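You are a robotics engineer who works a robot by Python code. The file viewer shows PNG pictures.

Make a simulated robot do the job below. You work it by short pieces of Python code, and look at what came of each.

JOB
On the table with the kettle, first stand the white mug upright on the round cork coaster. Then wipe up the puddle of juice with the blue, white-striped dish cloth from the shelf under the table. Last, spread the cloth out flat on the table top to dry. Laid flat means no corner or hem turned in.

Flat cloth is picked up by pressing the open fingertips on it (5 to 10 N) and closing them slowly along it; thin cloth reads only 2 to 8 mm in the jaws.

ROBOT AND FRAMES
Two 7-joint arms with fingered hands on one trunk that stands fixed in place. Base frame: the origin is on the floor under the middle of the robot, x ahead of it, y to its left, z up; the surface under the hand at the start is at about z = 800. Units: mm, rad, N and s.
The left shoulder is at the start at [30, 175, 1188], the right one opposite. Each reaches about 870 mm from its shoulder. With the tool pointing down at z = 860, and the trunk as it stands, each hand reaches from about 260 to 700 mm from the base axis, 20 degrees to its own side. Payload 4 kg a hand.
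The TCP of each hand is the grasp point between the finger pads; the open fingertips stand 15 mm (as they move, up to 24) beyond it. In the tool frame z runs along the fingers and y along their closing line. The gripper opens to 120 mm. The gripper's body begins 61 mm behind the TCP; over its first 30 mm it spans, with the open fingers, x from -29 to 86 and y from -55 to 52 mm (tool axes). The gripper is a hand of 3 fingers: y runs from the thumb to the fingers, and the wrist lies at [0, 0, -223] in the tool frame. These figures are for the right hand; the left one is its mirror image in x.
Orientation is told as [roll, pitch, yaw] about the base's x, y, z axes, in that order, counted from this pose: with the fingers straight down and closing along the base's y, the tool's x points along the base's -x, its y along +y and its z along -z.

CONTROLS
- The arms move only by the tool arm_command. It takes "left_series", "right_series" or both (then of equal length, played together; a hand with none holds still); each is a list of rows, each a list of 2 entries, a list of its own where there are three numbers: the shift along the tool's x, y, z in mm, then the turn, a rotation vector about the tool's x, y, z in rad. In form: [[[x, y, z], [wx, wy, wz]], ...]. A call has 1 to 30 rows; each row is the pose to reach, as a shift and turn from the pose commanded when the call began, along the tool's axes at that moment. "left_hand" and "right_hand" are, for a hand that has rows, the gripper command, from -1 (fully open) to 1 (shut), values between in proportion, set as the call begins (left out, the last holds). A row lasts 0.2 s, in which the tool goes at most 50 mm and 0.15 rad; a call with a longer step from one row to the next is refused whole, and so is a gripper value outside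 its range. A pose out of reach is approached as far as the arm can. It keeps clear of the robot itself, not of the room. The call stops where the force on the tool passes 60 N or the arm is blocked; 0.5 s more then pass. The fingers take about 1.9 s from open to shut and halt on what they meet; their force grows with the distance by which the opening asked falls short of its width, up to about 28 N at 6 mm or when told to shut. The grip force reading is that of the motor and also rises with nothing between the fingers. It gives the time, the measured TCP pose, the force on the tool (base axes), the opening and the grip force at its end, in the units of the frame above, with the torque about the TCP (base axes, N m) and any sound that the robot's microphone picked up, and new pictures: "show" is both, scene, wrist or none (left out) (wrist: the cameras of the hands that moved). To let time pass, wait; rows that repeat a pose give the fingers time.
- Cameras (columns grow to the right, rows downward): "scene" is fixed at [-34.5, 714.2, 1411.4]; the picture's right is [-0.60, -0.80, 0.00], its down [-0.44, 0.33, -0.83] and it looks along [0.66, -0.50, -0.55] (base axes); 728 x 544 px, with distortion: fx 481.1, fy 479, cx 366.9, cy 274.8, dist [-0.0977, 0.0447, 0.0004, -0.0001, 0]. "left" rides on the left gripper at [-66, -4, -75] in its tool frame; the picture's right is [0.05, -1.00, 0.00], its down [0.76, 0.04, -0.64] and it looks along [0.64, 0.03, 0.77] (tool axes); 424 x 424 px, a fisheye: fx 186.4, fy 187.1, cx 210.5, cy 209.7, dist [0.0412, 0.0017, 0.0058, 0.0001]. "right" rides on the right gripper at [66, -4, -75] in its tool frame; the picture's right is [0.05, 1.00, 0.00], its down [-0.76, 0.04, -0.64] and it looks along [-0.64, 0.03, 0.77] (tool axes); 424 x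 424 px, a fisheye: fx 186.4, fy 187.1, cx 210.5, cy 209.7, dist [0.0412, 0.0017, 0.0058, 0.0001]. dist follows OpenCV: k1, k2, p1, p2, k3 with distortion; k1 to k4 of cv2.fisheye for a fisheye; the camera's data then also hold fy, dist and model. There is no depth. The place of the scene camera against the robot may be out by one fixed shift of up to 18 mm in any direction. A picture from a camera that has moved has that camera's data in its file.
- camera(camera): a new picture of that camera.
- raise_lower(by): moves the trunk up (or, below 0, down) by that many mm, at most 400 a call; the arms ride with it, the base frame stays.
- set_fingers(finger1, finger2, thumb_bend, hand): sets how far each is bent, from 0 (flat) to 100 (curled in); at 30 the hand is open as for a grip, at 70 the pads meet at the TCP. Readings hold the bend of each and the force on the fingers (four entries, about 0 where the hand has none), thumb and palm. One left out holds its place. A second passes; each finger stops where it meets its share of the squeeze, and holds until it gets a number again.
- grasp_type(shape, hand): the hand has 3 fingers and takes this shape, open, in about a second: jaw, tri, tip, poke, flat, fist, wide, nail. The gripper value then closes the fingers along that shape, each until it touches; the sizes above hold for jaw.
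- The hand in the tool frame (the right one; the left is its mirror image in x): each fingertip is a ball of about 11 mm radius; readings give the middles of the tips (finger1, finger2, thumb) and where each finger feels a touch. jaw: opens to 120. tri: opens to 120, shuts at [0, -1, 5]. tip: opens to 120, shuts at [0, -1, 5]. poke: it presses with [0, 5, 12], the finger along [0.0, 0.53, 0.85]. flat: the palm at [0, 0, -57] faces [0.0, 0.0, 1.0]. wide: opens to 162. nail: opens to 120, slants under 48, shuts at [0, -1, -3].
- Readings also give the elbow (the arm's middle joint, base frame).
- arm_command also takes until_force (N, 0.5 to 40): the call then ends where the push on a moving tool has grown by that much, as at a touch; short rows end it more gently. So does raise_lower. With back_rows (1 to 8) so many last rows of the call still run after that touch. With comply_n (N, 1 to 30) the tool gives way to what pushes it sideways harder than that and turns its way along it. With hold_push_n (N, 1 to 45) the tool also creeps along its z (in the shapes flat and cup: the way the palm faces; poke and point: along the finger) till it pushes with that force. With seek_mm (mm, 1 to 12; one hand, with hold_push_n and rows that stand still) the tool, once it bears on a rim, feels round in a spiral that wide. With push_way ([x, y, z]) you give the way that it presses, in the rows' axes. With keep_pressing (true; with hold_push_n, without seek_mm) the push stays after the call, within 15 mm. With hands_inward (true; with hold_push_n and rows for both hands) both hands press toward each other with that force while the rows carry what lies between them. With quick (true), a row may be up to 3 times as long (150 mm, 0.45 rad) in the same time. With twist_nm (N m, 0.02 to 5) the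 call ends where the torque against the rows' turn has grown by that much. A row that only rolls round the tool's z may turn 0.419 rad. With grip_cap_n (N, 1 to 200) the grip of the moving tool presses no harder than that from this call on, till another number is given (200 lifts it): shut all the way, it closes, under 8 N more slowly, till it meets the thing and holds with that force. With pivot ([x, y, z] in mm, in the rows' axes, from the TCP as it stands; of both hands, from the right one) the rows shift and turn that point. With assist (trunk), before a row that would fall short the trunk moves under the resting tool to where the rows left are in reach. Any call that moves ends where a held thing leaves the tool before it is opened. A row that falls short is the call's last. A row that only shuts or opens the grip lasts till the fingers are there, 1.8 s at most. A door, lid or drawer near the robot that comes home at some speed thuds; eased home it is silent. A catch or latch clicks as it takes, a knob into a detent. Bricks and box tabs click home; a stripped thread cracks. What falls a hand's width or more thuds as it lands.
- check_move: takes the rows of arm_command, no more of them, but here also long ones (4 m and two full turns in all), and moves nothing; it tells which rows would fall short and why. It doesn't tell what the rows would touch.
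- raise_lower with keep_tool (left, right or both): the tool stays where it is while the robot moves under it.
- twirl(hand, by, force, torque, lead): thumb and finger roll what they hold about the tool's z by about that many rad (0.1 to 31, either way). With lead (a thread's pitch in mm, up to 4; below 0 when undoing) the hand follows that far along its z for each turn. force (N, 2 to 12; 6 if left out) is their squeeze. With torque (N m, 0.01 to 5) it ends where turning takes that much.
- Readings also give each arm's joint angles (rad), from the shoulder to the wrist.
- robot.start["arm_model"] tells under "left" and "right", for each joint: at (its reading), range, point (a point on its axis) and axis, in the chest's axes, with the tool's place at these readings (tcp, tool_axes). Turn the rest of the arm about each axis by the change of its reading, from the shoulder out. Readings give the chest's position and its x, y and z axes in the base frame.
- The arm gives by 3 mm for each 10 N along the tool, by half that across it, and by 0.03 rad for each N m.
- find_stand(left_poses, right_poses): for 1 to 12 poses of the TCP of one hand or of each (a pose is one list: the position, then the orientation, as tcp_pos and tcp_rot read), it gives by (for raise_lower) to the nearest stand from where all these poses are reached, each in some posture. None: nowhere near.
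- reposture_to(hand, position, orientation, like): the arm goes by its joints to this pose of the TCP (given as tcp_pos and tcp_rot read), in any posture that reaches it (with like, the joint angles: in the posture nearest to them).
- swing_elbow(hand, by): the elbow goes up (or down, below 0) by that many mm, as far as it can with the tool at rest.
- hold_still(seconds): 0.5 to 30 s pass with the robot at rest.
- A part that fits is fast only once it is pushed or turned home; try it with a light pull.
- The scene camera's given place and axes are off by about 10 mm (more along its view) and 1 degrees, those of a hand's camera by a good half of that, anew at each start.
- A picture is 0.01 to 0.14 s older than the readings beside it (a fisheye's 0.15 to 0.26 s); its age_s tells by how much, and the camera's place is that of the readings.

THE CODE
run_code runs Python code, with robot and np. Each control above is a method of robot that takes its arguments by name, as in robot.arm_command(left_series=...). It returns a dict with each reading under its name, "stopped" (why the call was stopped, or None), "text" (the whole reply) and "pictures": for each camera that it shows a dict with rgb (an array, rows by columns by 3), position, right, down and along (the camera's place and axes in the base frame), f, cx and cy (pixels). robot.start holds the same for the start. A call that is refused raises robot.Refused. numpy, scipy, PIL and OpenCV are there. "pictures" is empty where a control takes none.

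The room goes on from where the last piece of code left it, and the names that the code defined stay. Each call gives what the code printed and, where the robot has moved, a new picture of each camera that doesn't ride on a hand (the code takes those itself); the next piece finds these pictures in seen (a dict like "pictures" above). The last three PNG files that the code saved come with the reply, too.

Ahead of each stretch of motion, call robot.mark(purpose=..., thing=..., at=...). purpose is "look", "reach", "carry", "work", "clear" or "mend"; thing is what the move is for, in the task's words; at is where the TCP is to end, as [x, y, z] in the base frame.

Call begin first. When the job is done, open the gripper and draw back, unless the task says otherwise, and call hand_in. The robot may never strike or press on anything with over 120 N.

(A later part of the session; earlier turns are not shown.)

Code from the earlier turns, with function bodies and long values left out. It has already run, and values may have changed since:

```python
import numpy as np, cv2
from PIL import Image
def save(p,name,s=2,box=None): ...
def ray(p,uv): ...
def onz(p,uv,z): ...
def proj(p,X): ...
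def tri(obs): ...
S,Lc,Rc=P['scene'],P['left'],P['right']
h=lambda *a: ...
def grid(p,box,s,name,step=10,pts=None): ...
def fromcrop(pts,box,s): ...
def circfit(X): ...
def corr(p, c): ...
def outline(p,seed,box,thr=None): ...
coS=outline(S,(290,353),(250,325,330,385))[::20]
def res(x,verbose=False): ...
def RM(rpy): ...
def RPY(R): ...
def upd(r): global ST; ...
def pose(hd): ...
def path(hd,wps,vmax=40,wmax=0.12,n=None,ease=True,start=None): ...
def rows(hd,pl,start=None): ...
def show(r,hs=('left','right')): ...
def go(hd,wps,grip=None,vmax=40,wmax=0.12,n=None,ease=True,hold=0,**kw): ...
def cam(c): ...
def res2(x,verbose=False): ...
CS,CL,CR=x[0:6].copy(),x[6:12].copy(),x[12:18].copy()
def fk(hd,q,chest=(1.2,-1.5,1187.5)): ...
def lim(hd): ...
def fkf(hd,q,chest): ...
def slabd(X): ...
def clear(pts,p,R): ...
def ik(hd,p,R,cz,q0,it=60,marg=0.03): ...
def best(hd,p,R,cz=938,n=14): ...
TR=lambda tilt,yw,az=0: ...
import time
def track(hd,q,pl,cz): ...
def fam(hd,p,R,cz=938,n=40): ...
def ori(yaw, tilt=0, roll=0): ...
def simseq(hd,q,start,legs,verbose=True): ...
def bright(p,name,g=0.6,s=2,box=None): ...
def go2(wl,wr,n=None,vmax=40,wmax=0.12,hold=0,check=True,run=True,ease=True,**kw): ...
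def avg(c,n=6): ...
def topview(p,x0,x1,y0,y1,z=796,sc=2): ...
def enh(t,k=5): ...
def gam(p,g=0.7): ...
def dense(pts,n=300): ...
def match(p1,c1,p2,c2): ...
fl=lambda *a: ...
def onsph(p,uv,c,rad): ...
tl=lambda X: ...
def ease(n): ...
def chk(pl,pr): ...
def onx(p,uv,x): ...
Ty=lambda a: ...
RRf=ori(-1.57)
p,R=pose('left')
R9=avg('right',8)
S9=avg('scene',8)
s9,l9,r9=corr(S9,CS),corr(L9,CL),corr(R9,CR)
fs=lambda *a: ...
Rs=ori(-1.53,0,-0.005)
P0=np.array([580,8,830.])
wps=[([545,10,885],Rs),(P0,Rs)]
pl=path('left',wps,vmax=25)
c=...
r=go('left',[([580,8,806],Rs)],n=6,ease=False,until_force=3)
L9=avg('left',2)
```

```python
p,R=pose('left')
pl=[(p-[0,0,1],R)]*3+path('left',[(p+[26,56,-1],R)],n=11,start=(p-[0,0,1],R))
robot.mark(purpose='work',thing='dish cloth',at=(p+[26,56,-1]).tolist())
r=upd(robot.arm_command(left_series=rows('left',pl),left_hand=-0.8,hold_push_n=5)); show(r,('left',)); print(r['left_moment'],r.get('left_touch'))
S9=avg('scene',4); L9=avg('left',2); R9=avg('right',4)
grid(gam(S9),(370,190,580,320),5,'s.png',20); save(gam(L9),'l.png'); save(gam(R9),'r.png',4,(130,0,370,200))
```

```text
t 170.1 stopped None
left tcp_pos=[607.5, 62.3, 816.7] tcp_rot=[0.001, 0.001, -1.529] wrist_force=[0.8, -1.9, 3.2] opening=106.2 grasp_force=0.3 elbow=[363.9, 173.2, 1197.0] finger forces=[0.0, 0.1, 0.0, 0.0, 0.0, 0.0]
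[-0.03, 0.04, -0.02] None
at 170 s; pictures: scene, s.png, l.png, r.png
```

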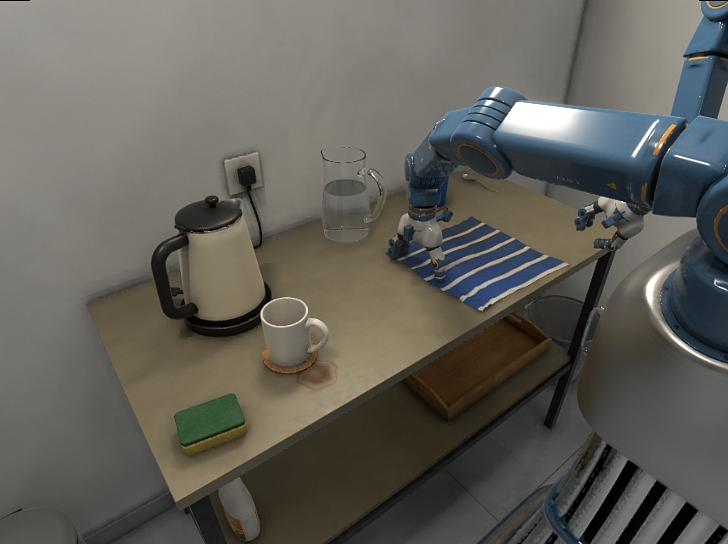

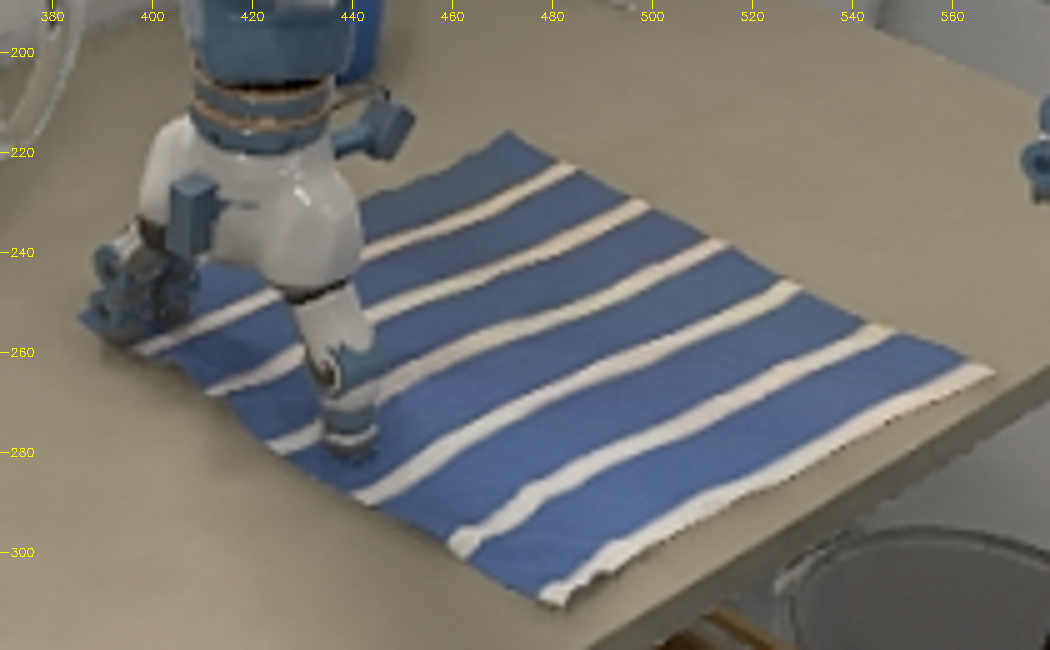

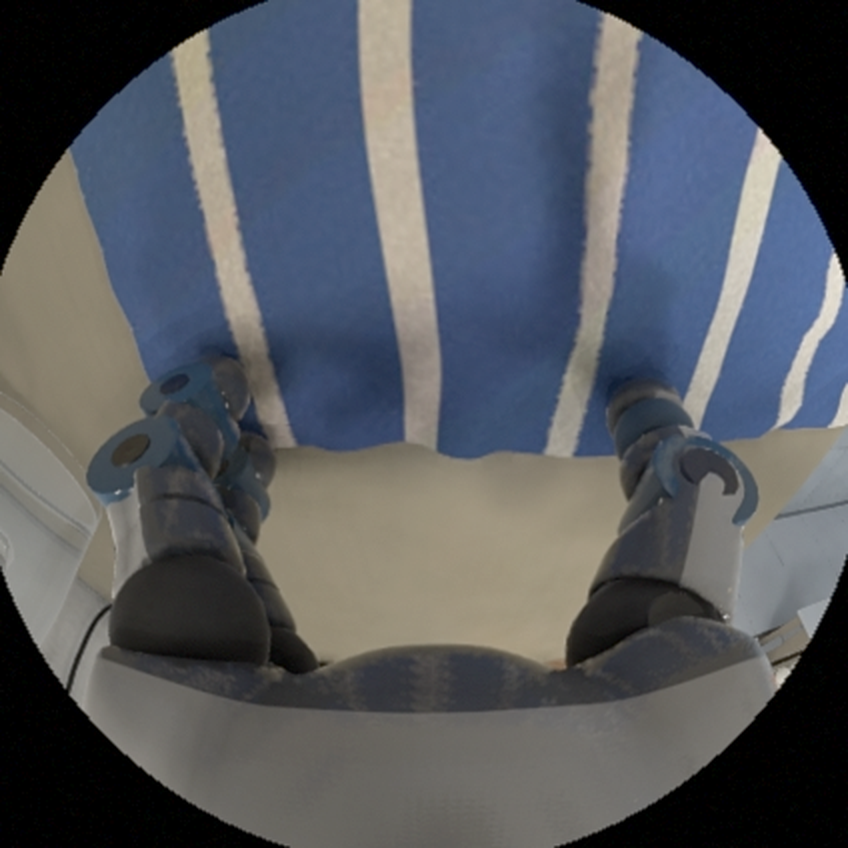

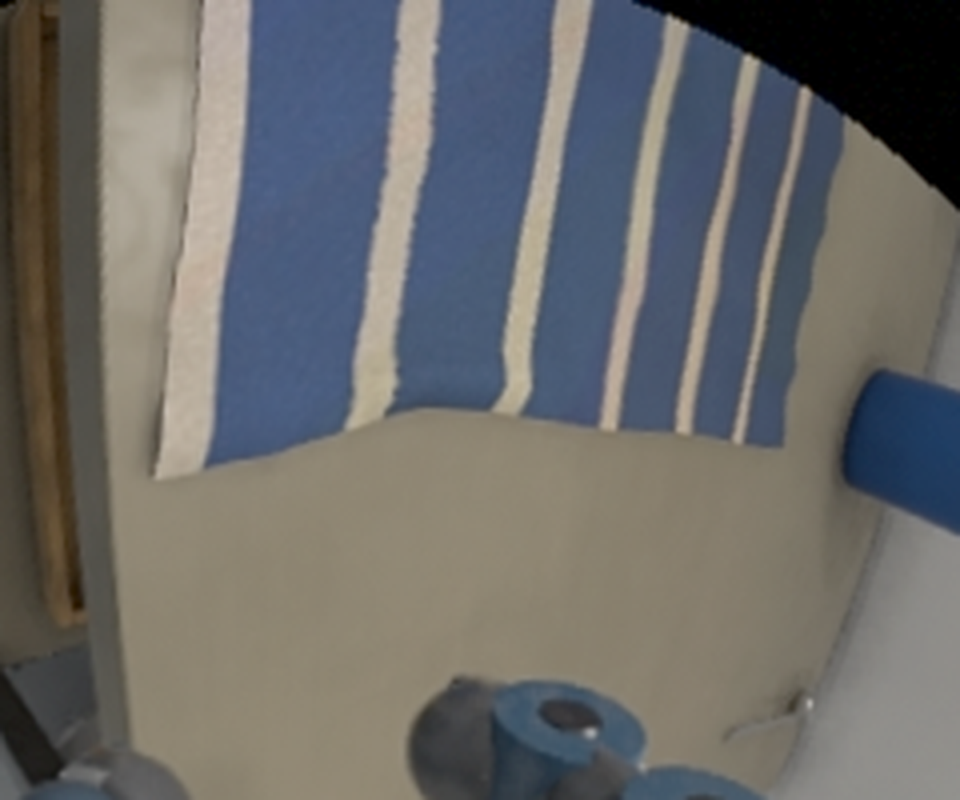

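```python
R9=avg('right',10); S9=avg('scene',8); s9,r9=corr(S9,CS),corr(R9,CR)
t1=topview(gam(s9),380,740,-280,120,z=800,sc=1.6); t2=topview(gam(r9),380,740,-280,120,z=800,sc=1.6)
Image.fromarray(np.hstack([t1,t2])).save('a.png')
grid(gam(R9),(200,75,290,125),12,'r.png',10); grid(gam(S9),(495,225,575,280),12,'s.png',10)
# rest shape on the shelf for comparison
print(onz(corr(S,CS),fromcrop([943,260,905,240,872,213,843,195,816,172,790,150,768,127,722,90],(200,370),4),352))
print(onz(r9,fromcrop([155,480,205,467,280,452,346,431,390,414,430,408,497,412,560,422,603,430,680,433,736,443,783,447],(130,0),4),800))
```

```text
[[466.34  89.23 352.  ]
 [493.46  97.94 352.  ]
 [523.28 100.33 352.  ]
 [546.49 105.7  352.  ]
 [572.51 107.29 352.  ]
 [598.01 108.95 352.  ]
 [623.05 107.87 352.  ]
 [669.21 112.1  352.  ]]
[[ 397.66 -225.32  800.  ]
 [ 409.42 -223.91  800.  ]
 [ 428.4  -222.24  800.  ]
 [ 446.69 -218.23  800.  ]
 [ 459.83 -214.29  800.  ]
 [ 472.96 -212.73  800.  ]
 [ 498.34 -213.37  800.  ]
 [ 527.18 -215.49  800.  ]
 [ 550.55 -217.25  800.  ]
 [ 601.02 -216.06  800.  ]
 [ 650.68 -217.63  800.  ]
 [ 703.11 -216.69  800.  ]]
at 170 s; pictures: a.png, r.png, s.png
```

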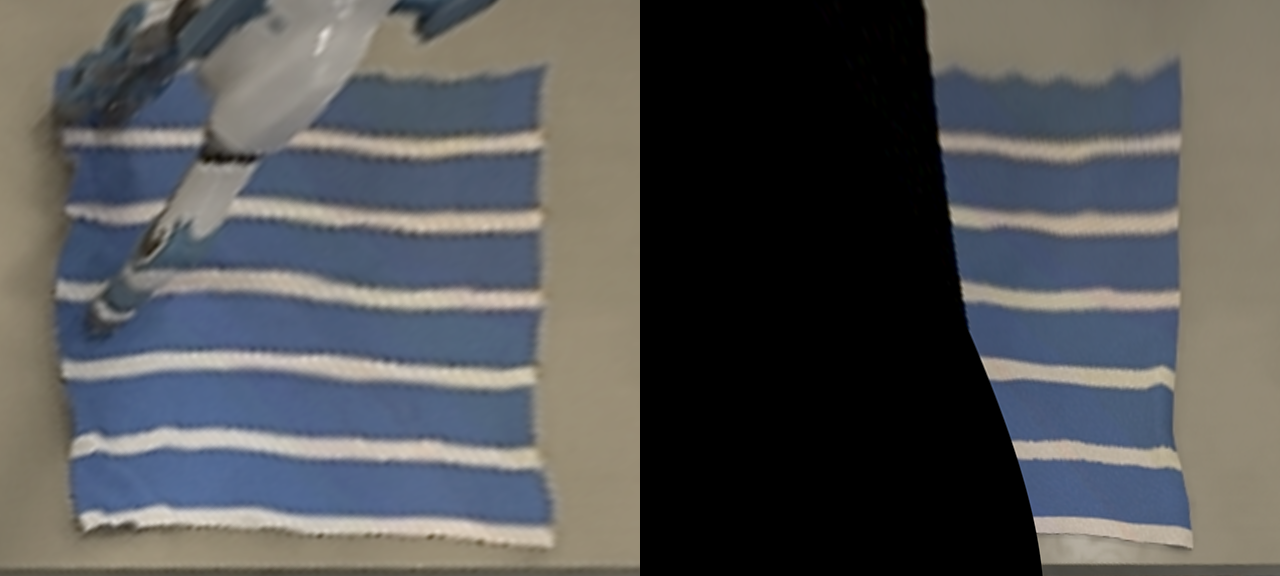

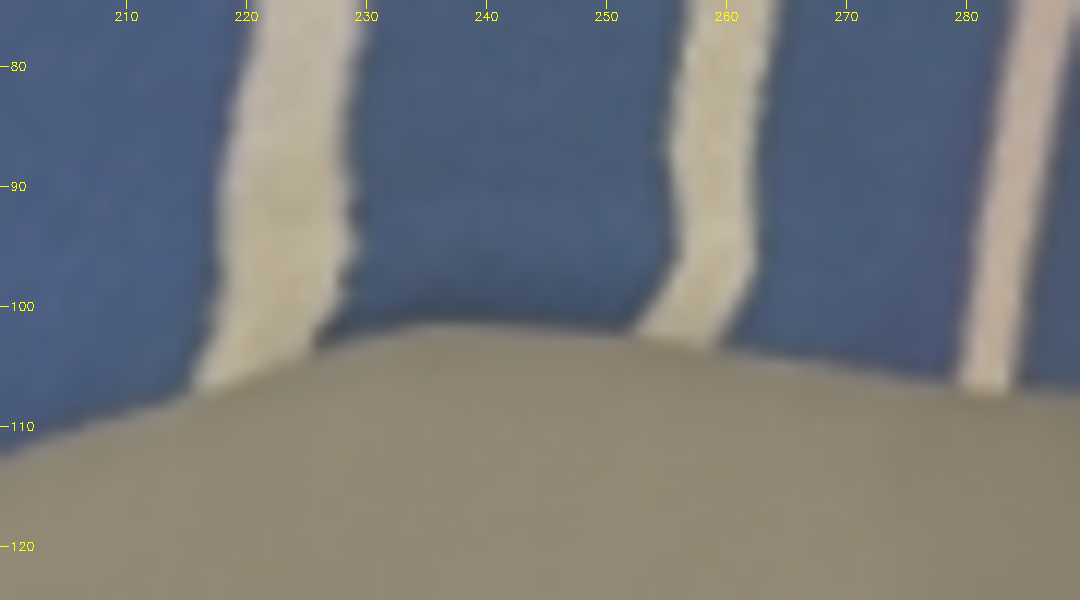

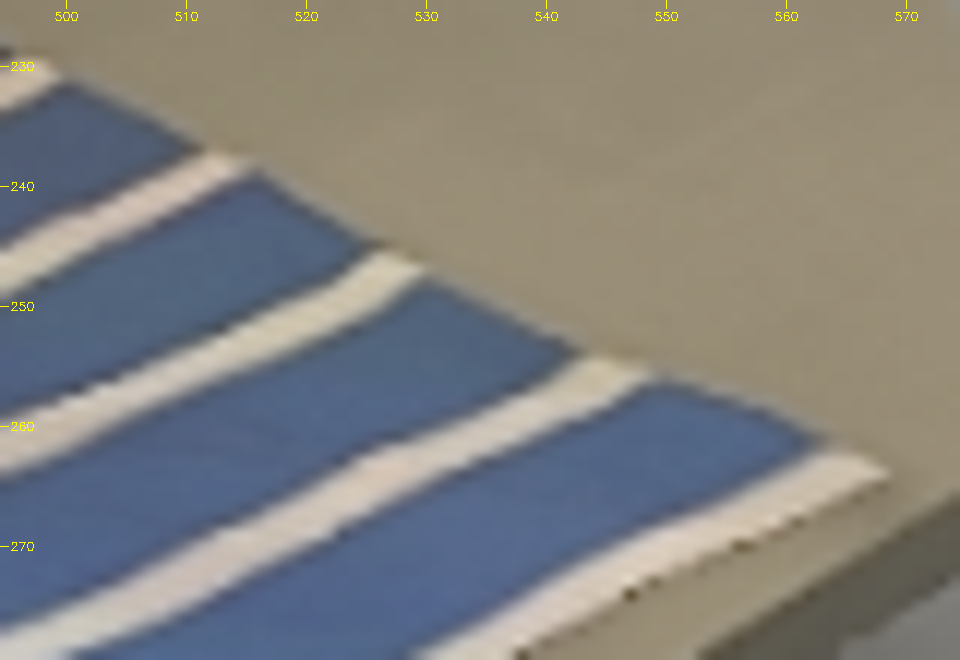

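```python
p,R=pose('left'); pR,RR=pose('right')
robot.mark(purpose='clear',thing='dish cloth',at=[400,230,1040])
r=go('left',[(p+[0,0,20],R),(p+[-15,8,80],R)],n=5)
L10=avg('left',3)
r=go2([([500,140,985],ori(-1.5)),([400,230,1040],ori(-1.4))],[([370,-290,1020],Ty(0.3)@RRf)],vmax=35,left_hand=-1,right_hand=-1)
time.sleep(1.5)
S9=avg('scene',10); s9=corr(S9,CS); R9=avg('right',4)
grid(gam(S9),(370,200,580,320),6,'s.png',20); save(gam(L10),'l.png')
t1=topview(gam(s9),370,740,-280,260,z=800,sc=2); Image.fromarray(t1).save('a.png')
```

```text
t 171.7 stopped None
left tcp_pos=[590.1, 71.5, 893.8] tcp_rot=[0.006, -0.001, -1.528] wrist_force=[-1.1, 0.0, 0.9] opening=110.1 grasp_force=0.0 elbow=[360.5, 203.3, 1280.2] finger forces=[0.0, 0.0, 0.0, 0.0, 0.0, 0.0]
left 11 [ 0.38  0.45  0.32  2.13 -0.79  0.71  0.72] el [ 199.  323. 1478.] wr [ 400.  230. 1263.] err 0.0007 maxdq 0.13
right 11 [-0.19  0.37 -0.62  2.41  0.23  0.01 -0.64] el [ 179. -273. 1515.] wr [ 304. -290. 1233.] err 0.0005 maxdq 0.12
every row is in reach
t 174.4 stopped None
left tcp_pos=[402.5, 228.9, 1041.6] tcp_rot=[0.001, 0.006, -1.404] wrist_force=[0.0, -0.2, 0.8] opening=118.9 grasp_force=0.0 elbow=[200.2, 323.4, 1478.0] finger forces=[0.0, 0.0, 0.1, 0.0, 0.1, 0.1]
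right tcp_pos=[370.2, -290.3, 1021.0] tcp_rot=[0.308, 0.002, -1.569] wrist_force=[-0.7, 1.0, -1.1] opening=119.5 grasp_force=0.2 elbow=[176.4, -275.7, 1515.2] finger forces=[0.0, 0.1, 0.0, 0.0, 0.0, 0.0]
at 174 s; pictures: scene, s.png, l.png, a.png
```

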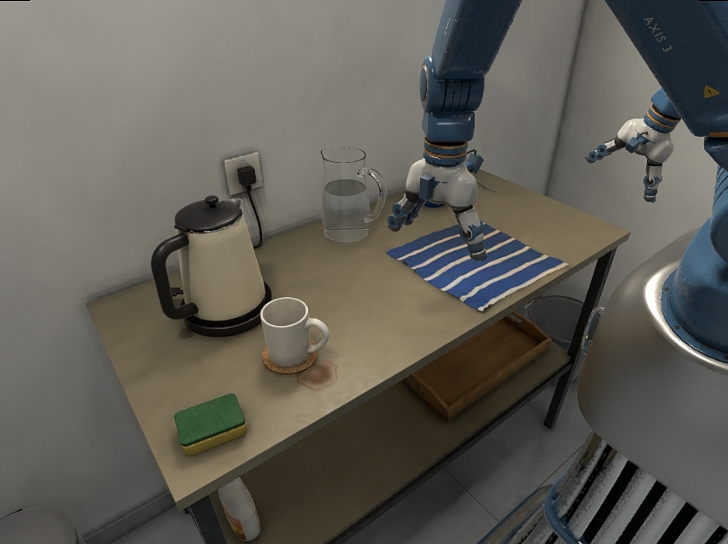

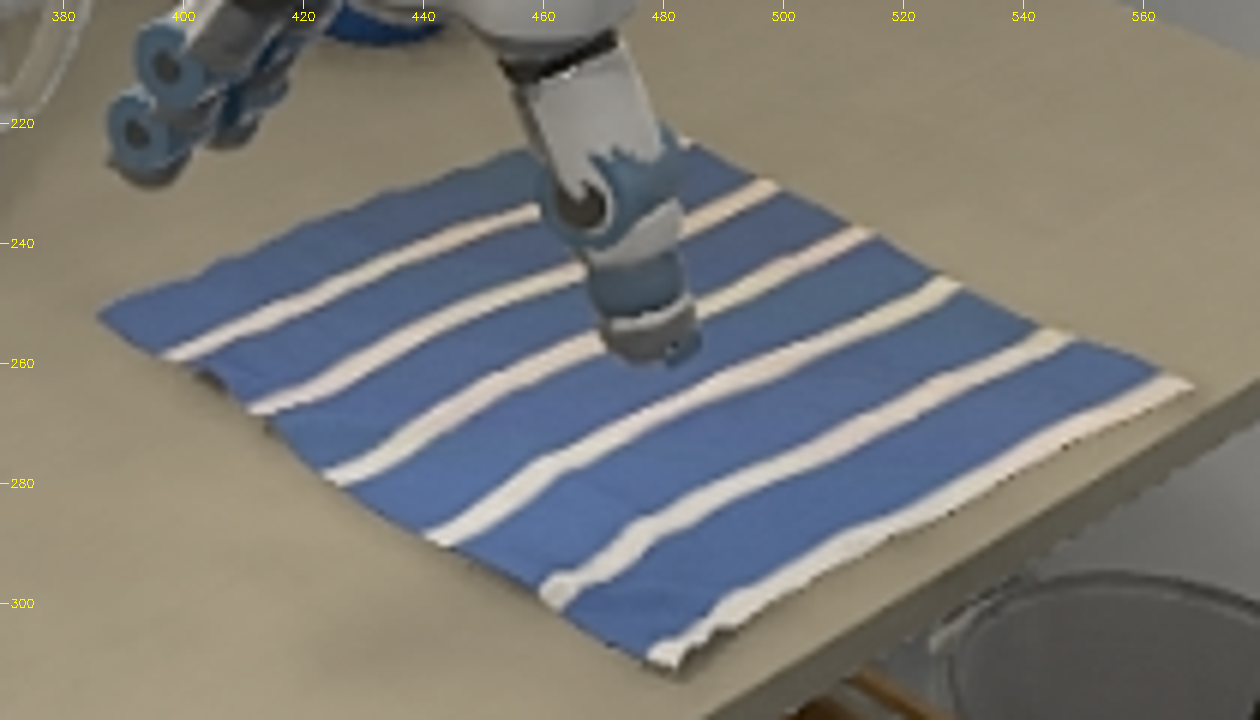

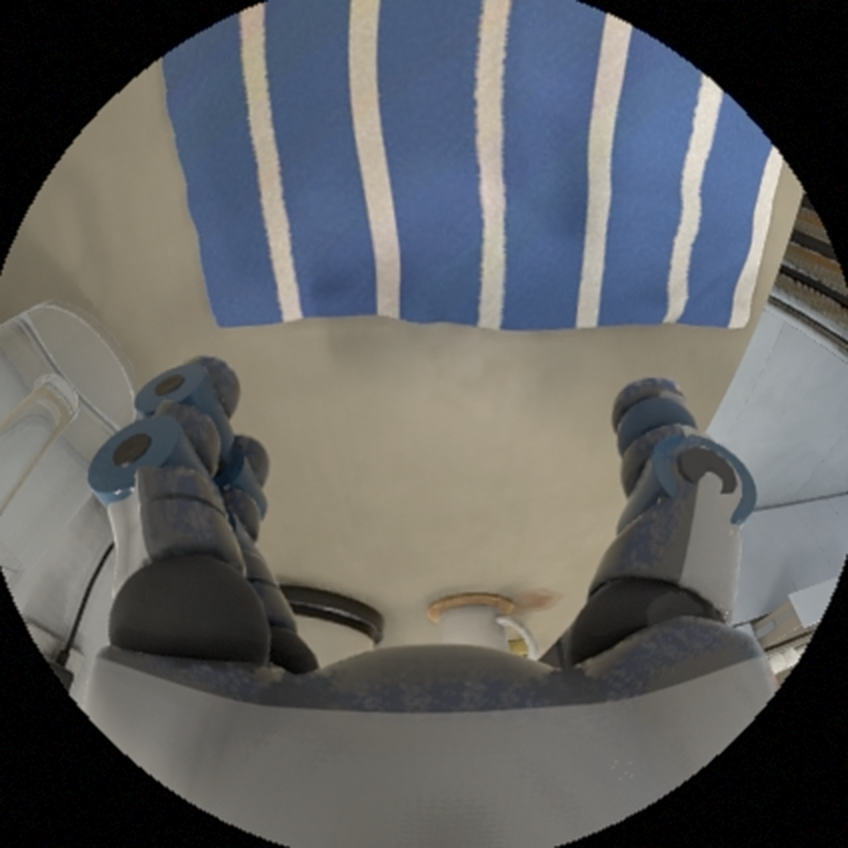

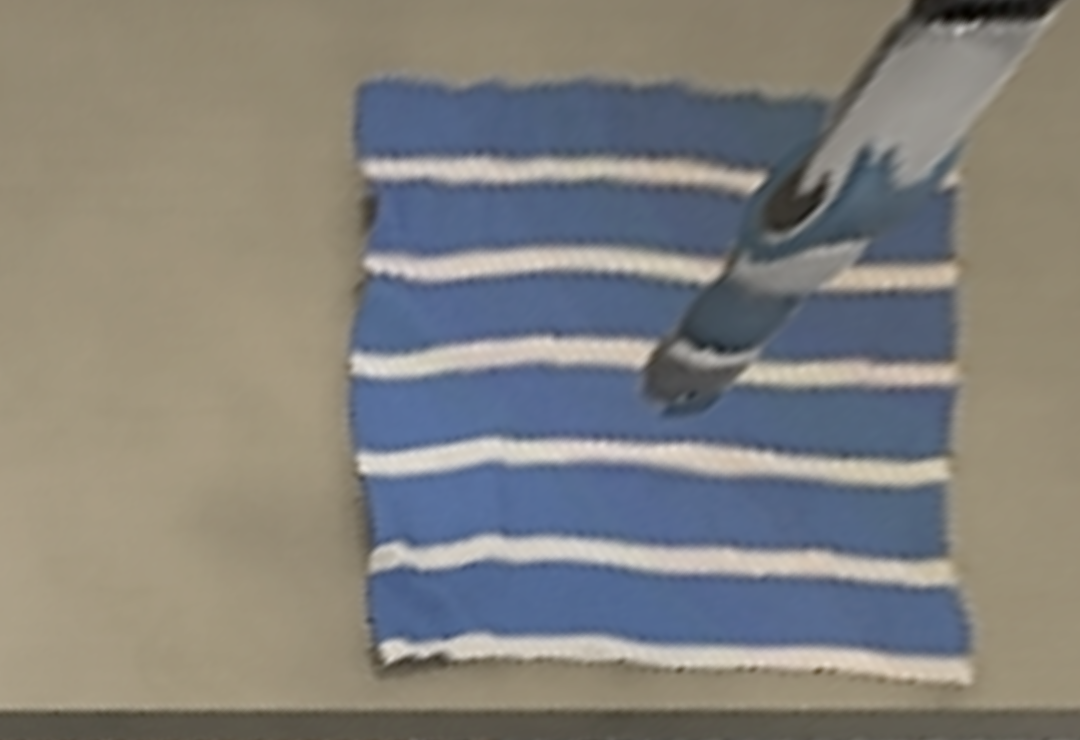

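```python
a0=S['rgb'].astype(float); a1=S9['rgb'].astype(float)
k=np.median(a0[350:450,130:200])/np.median(a1[350:450,130:200])
d=np.clip(np.abs(a1*k-a0).max(2)*4,0,255).astype(np.uint8)
Image.fromarray(d).resize((1092,816)).save('a.png')
save(S9,'s.png',6,(230,250,450,400))
L11=avg('left',4); save(gam(L11,0.9),'l.png')
s9=corr(S9,CS)
print('mug rim',circfit(onz(s9,fromcrop([325,187,400,203,440,260,400,315,320,335,240,315,205,270,245,207],(220,260),5),897)),'coaster',circfit(onz(s9,coS,800)))
```

```text
mug rim (array([541.17, 433.31]), np.float64(39.7), np.float64(1.43)) coaster (array([539.75, 434.23]), np.float64(52.2), np.float64(0.8))
at 174 s; pictures: a.png, s.png, l.png
```

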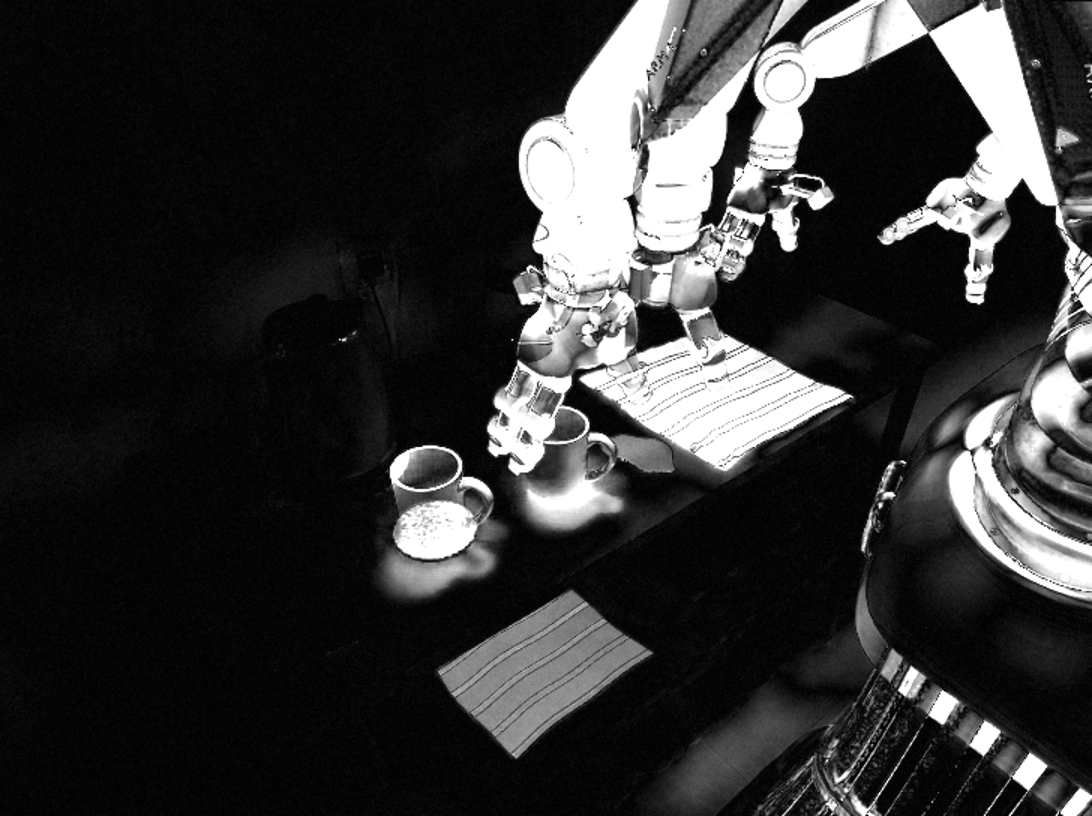

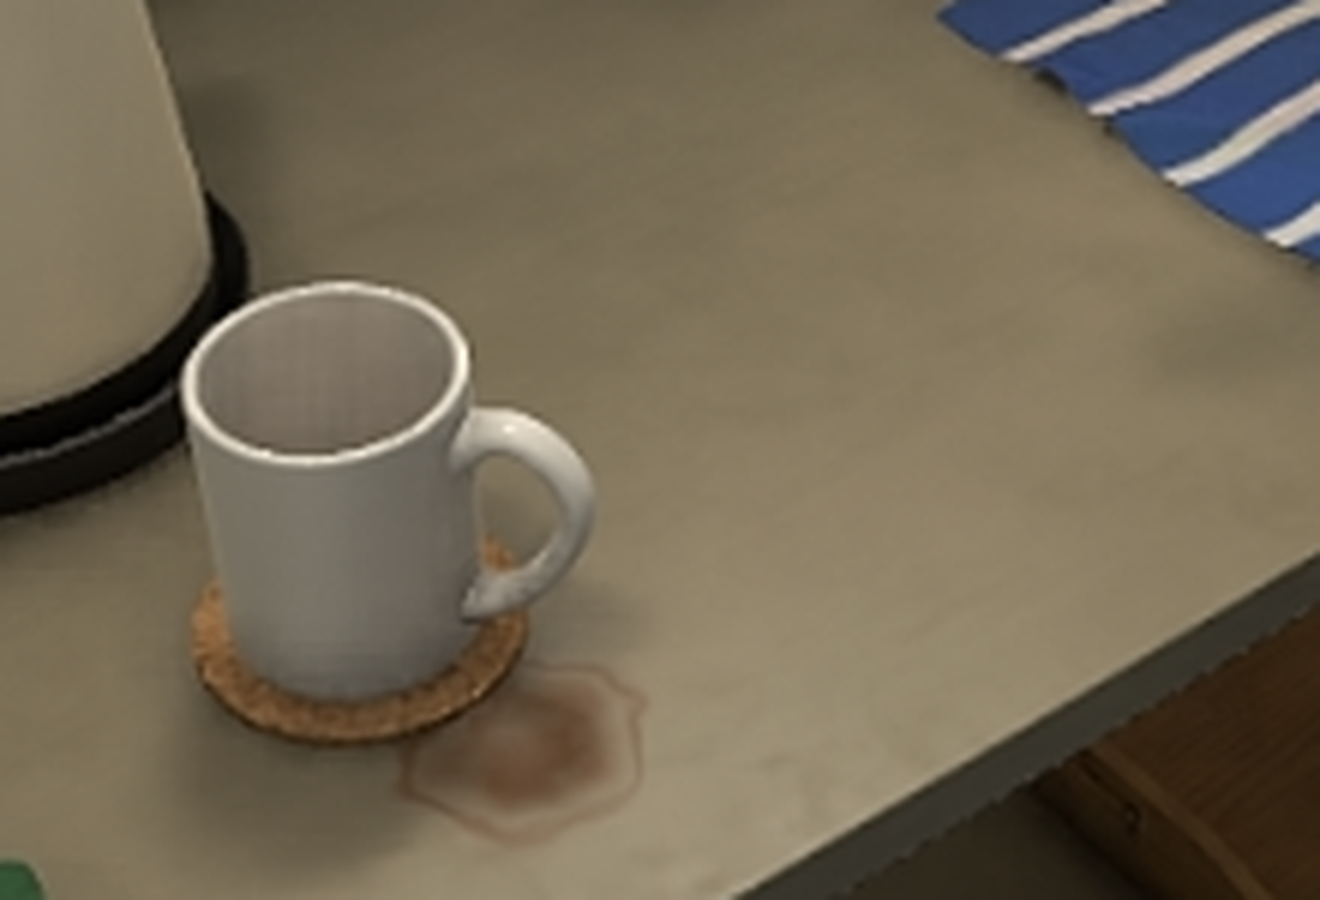

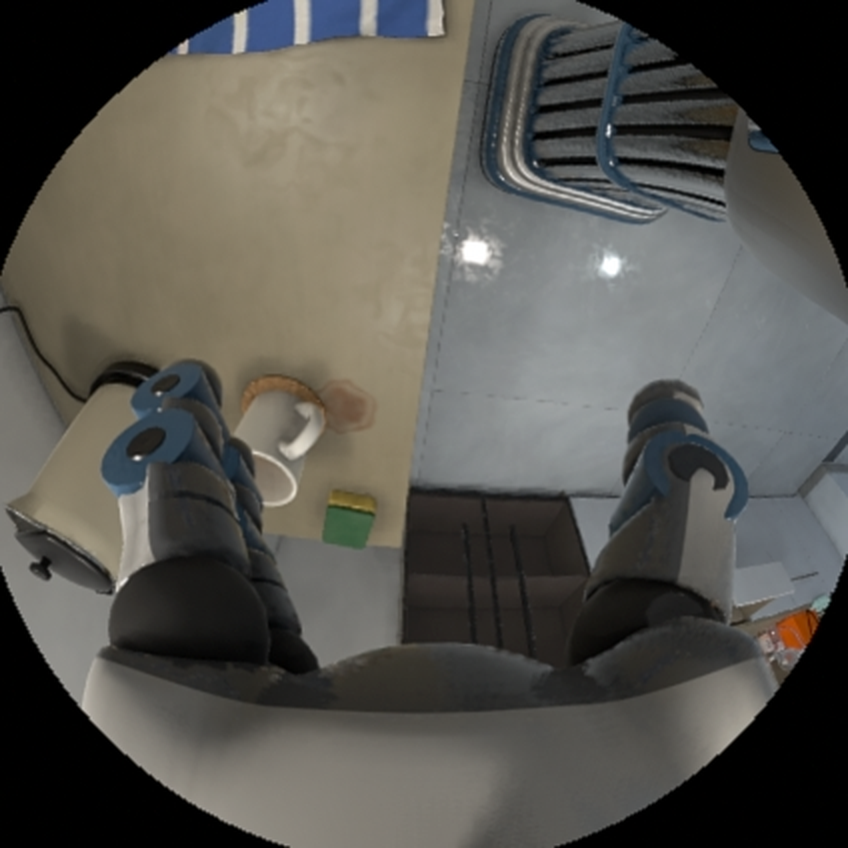

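Request:
hand_in()

```text
Handed in.
```

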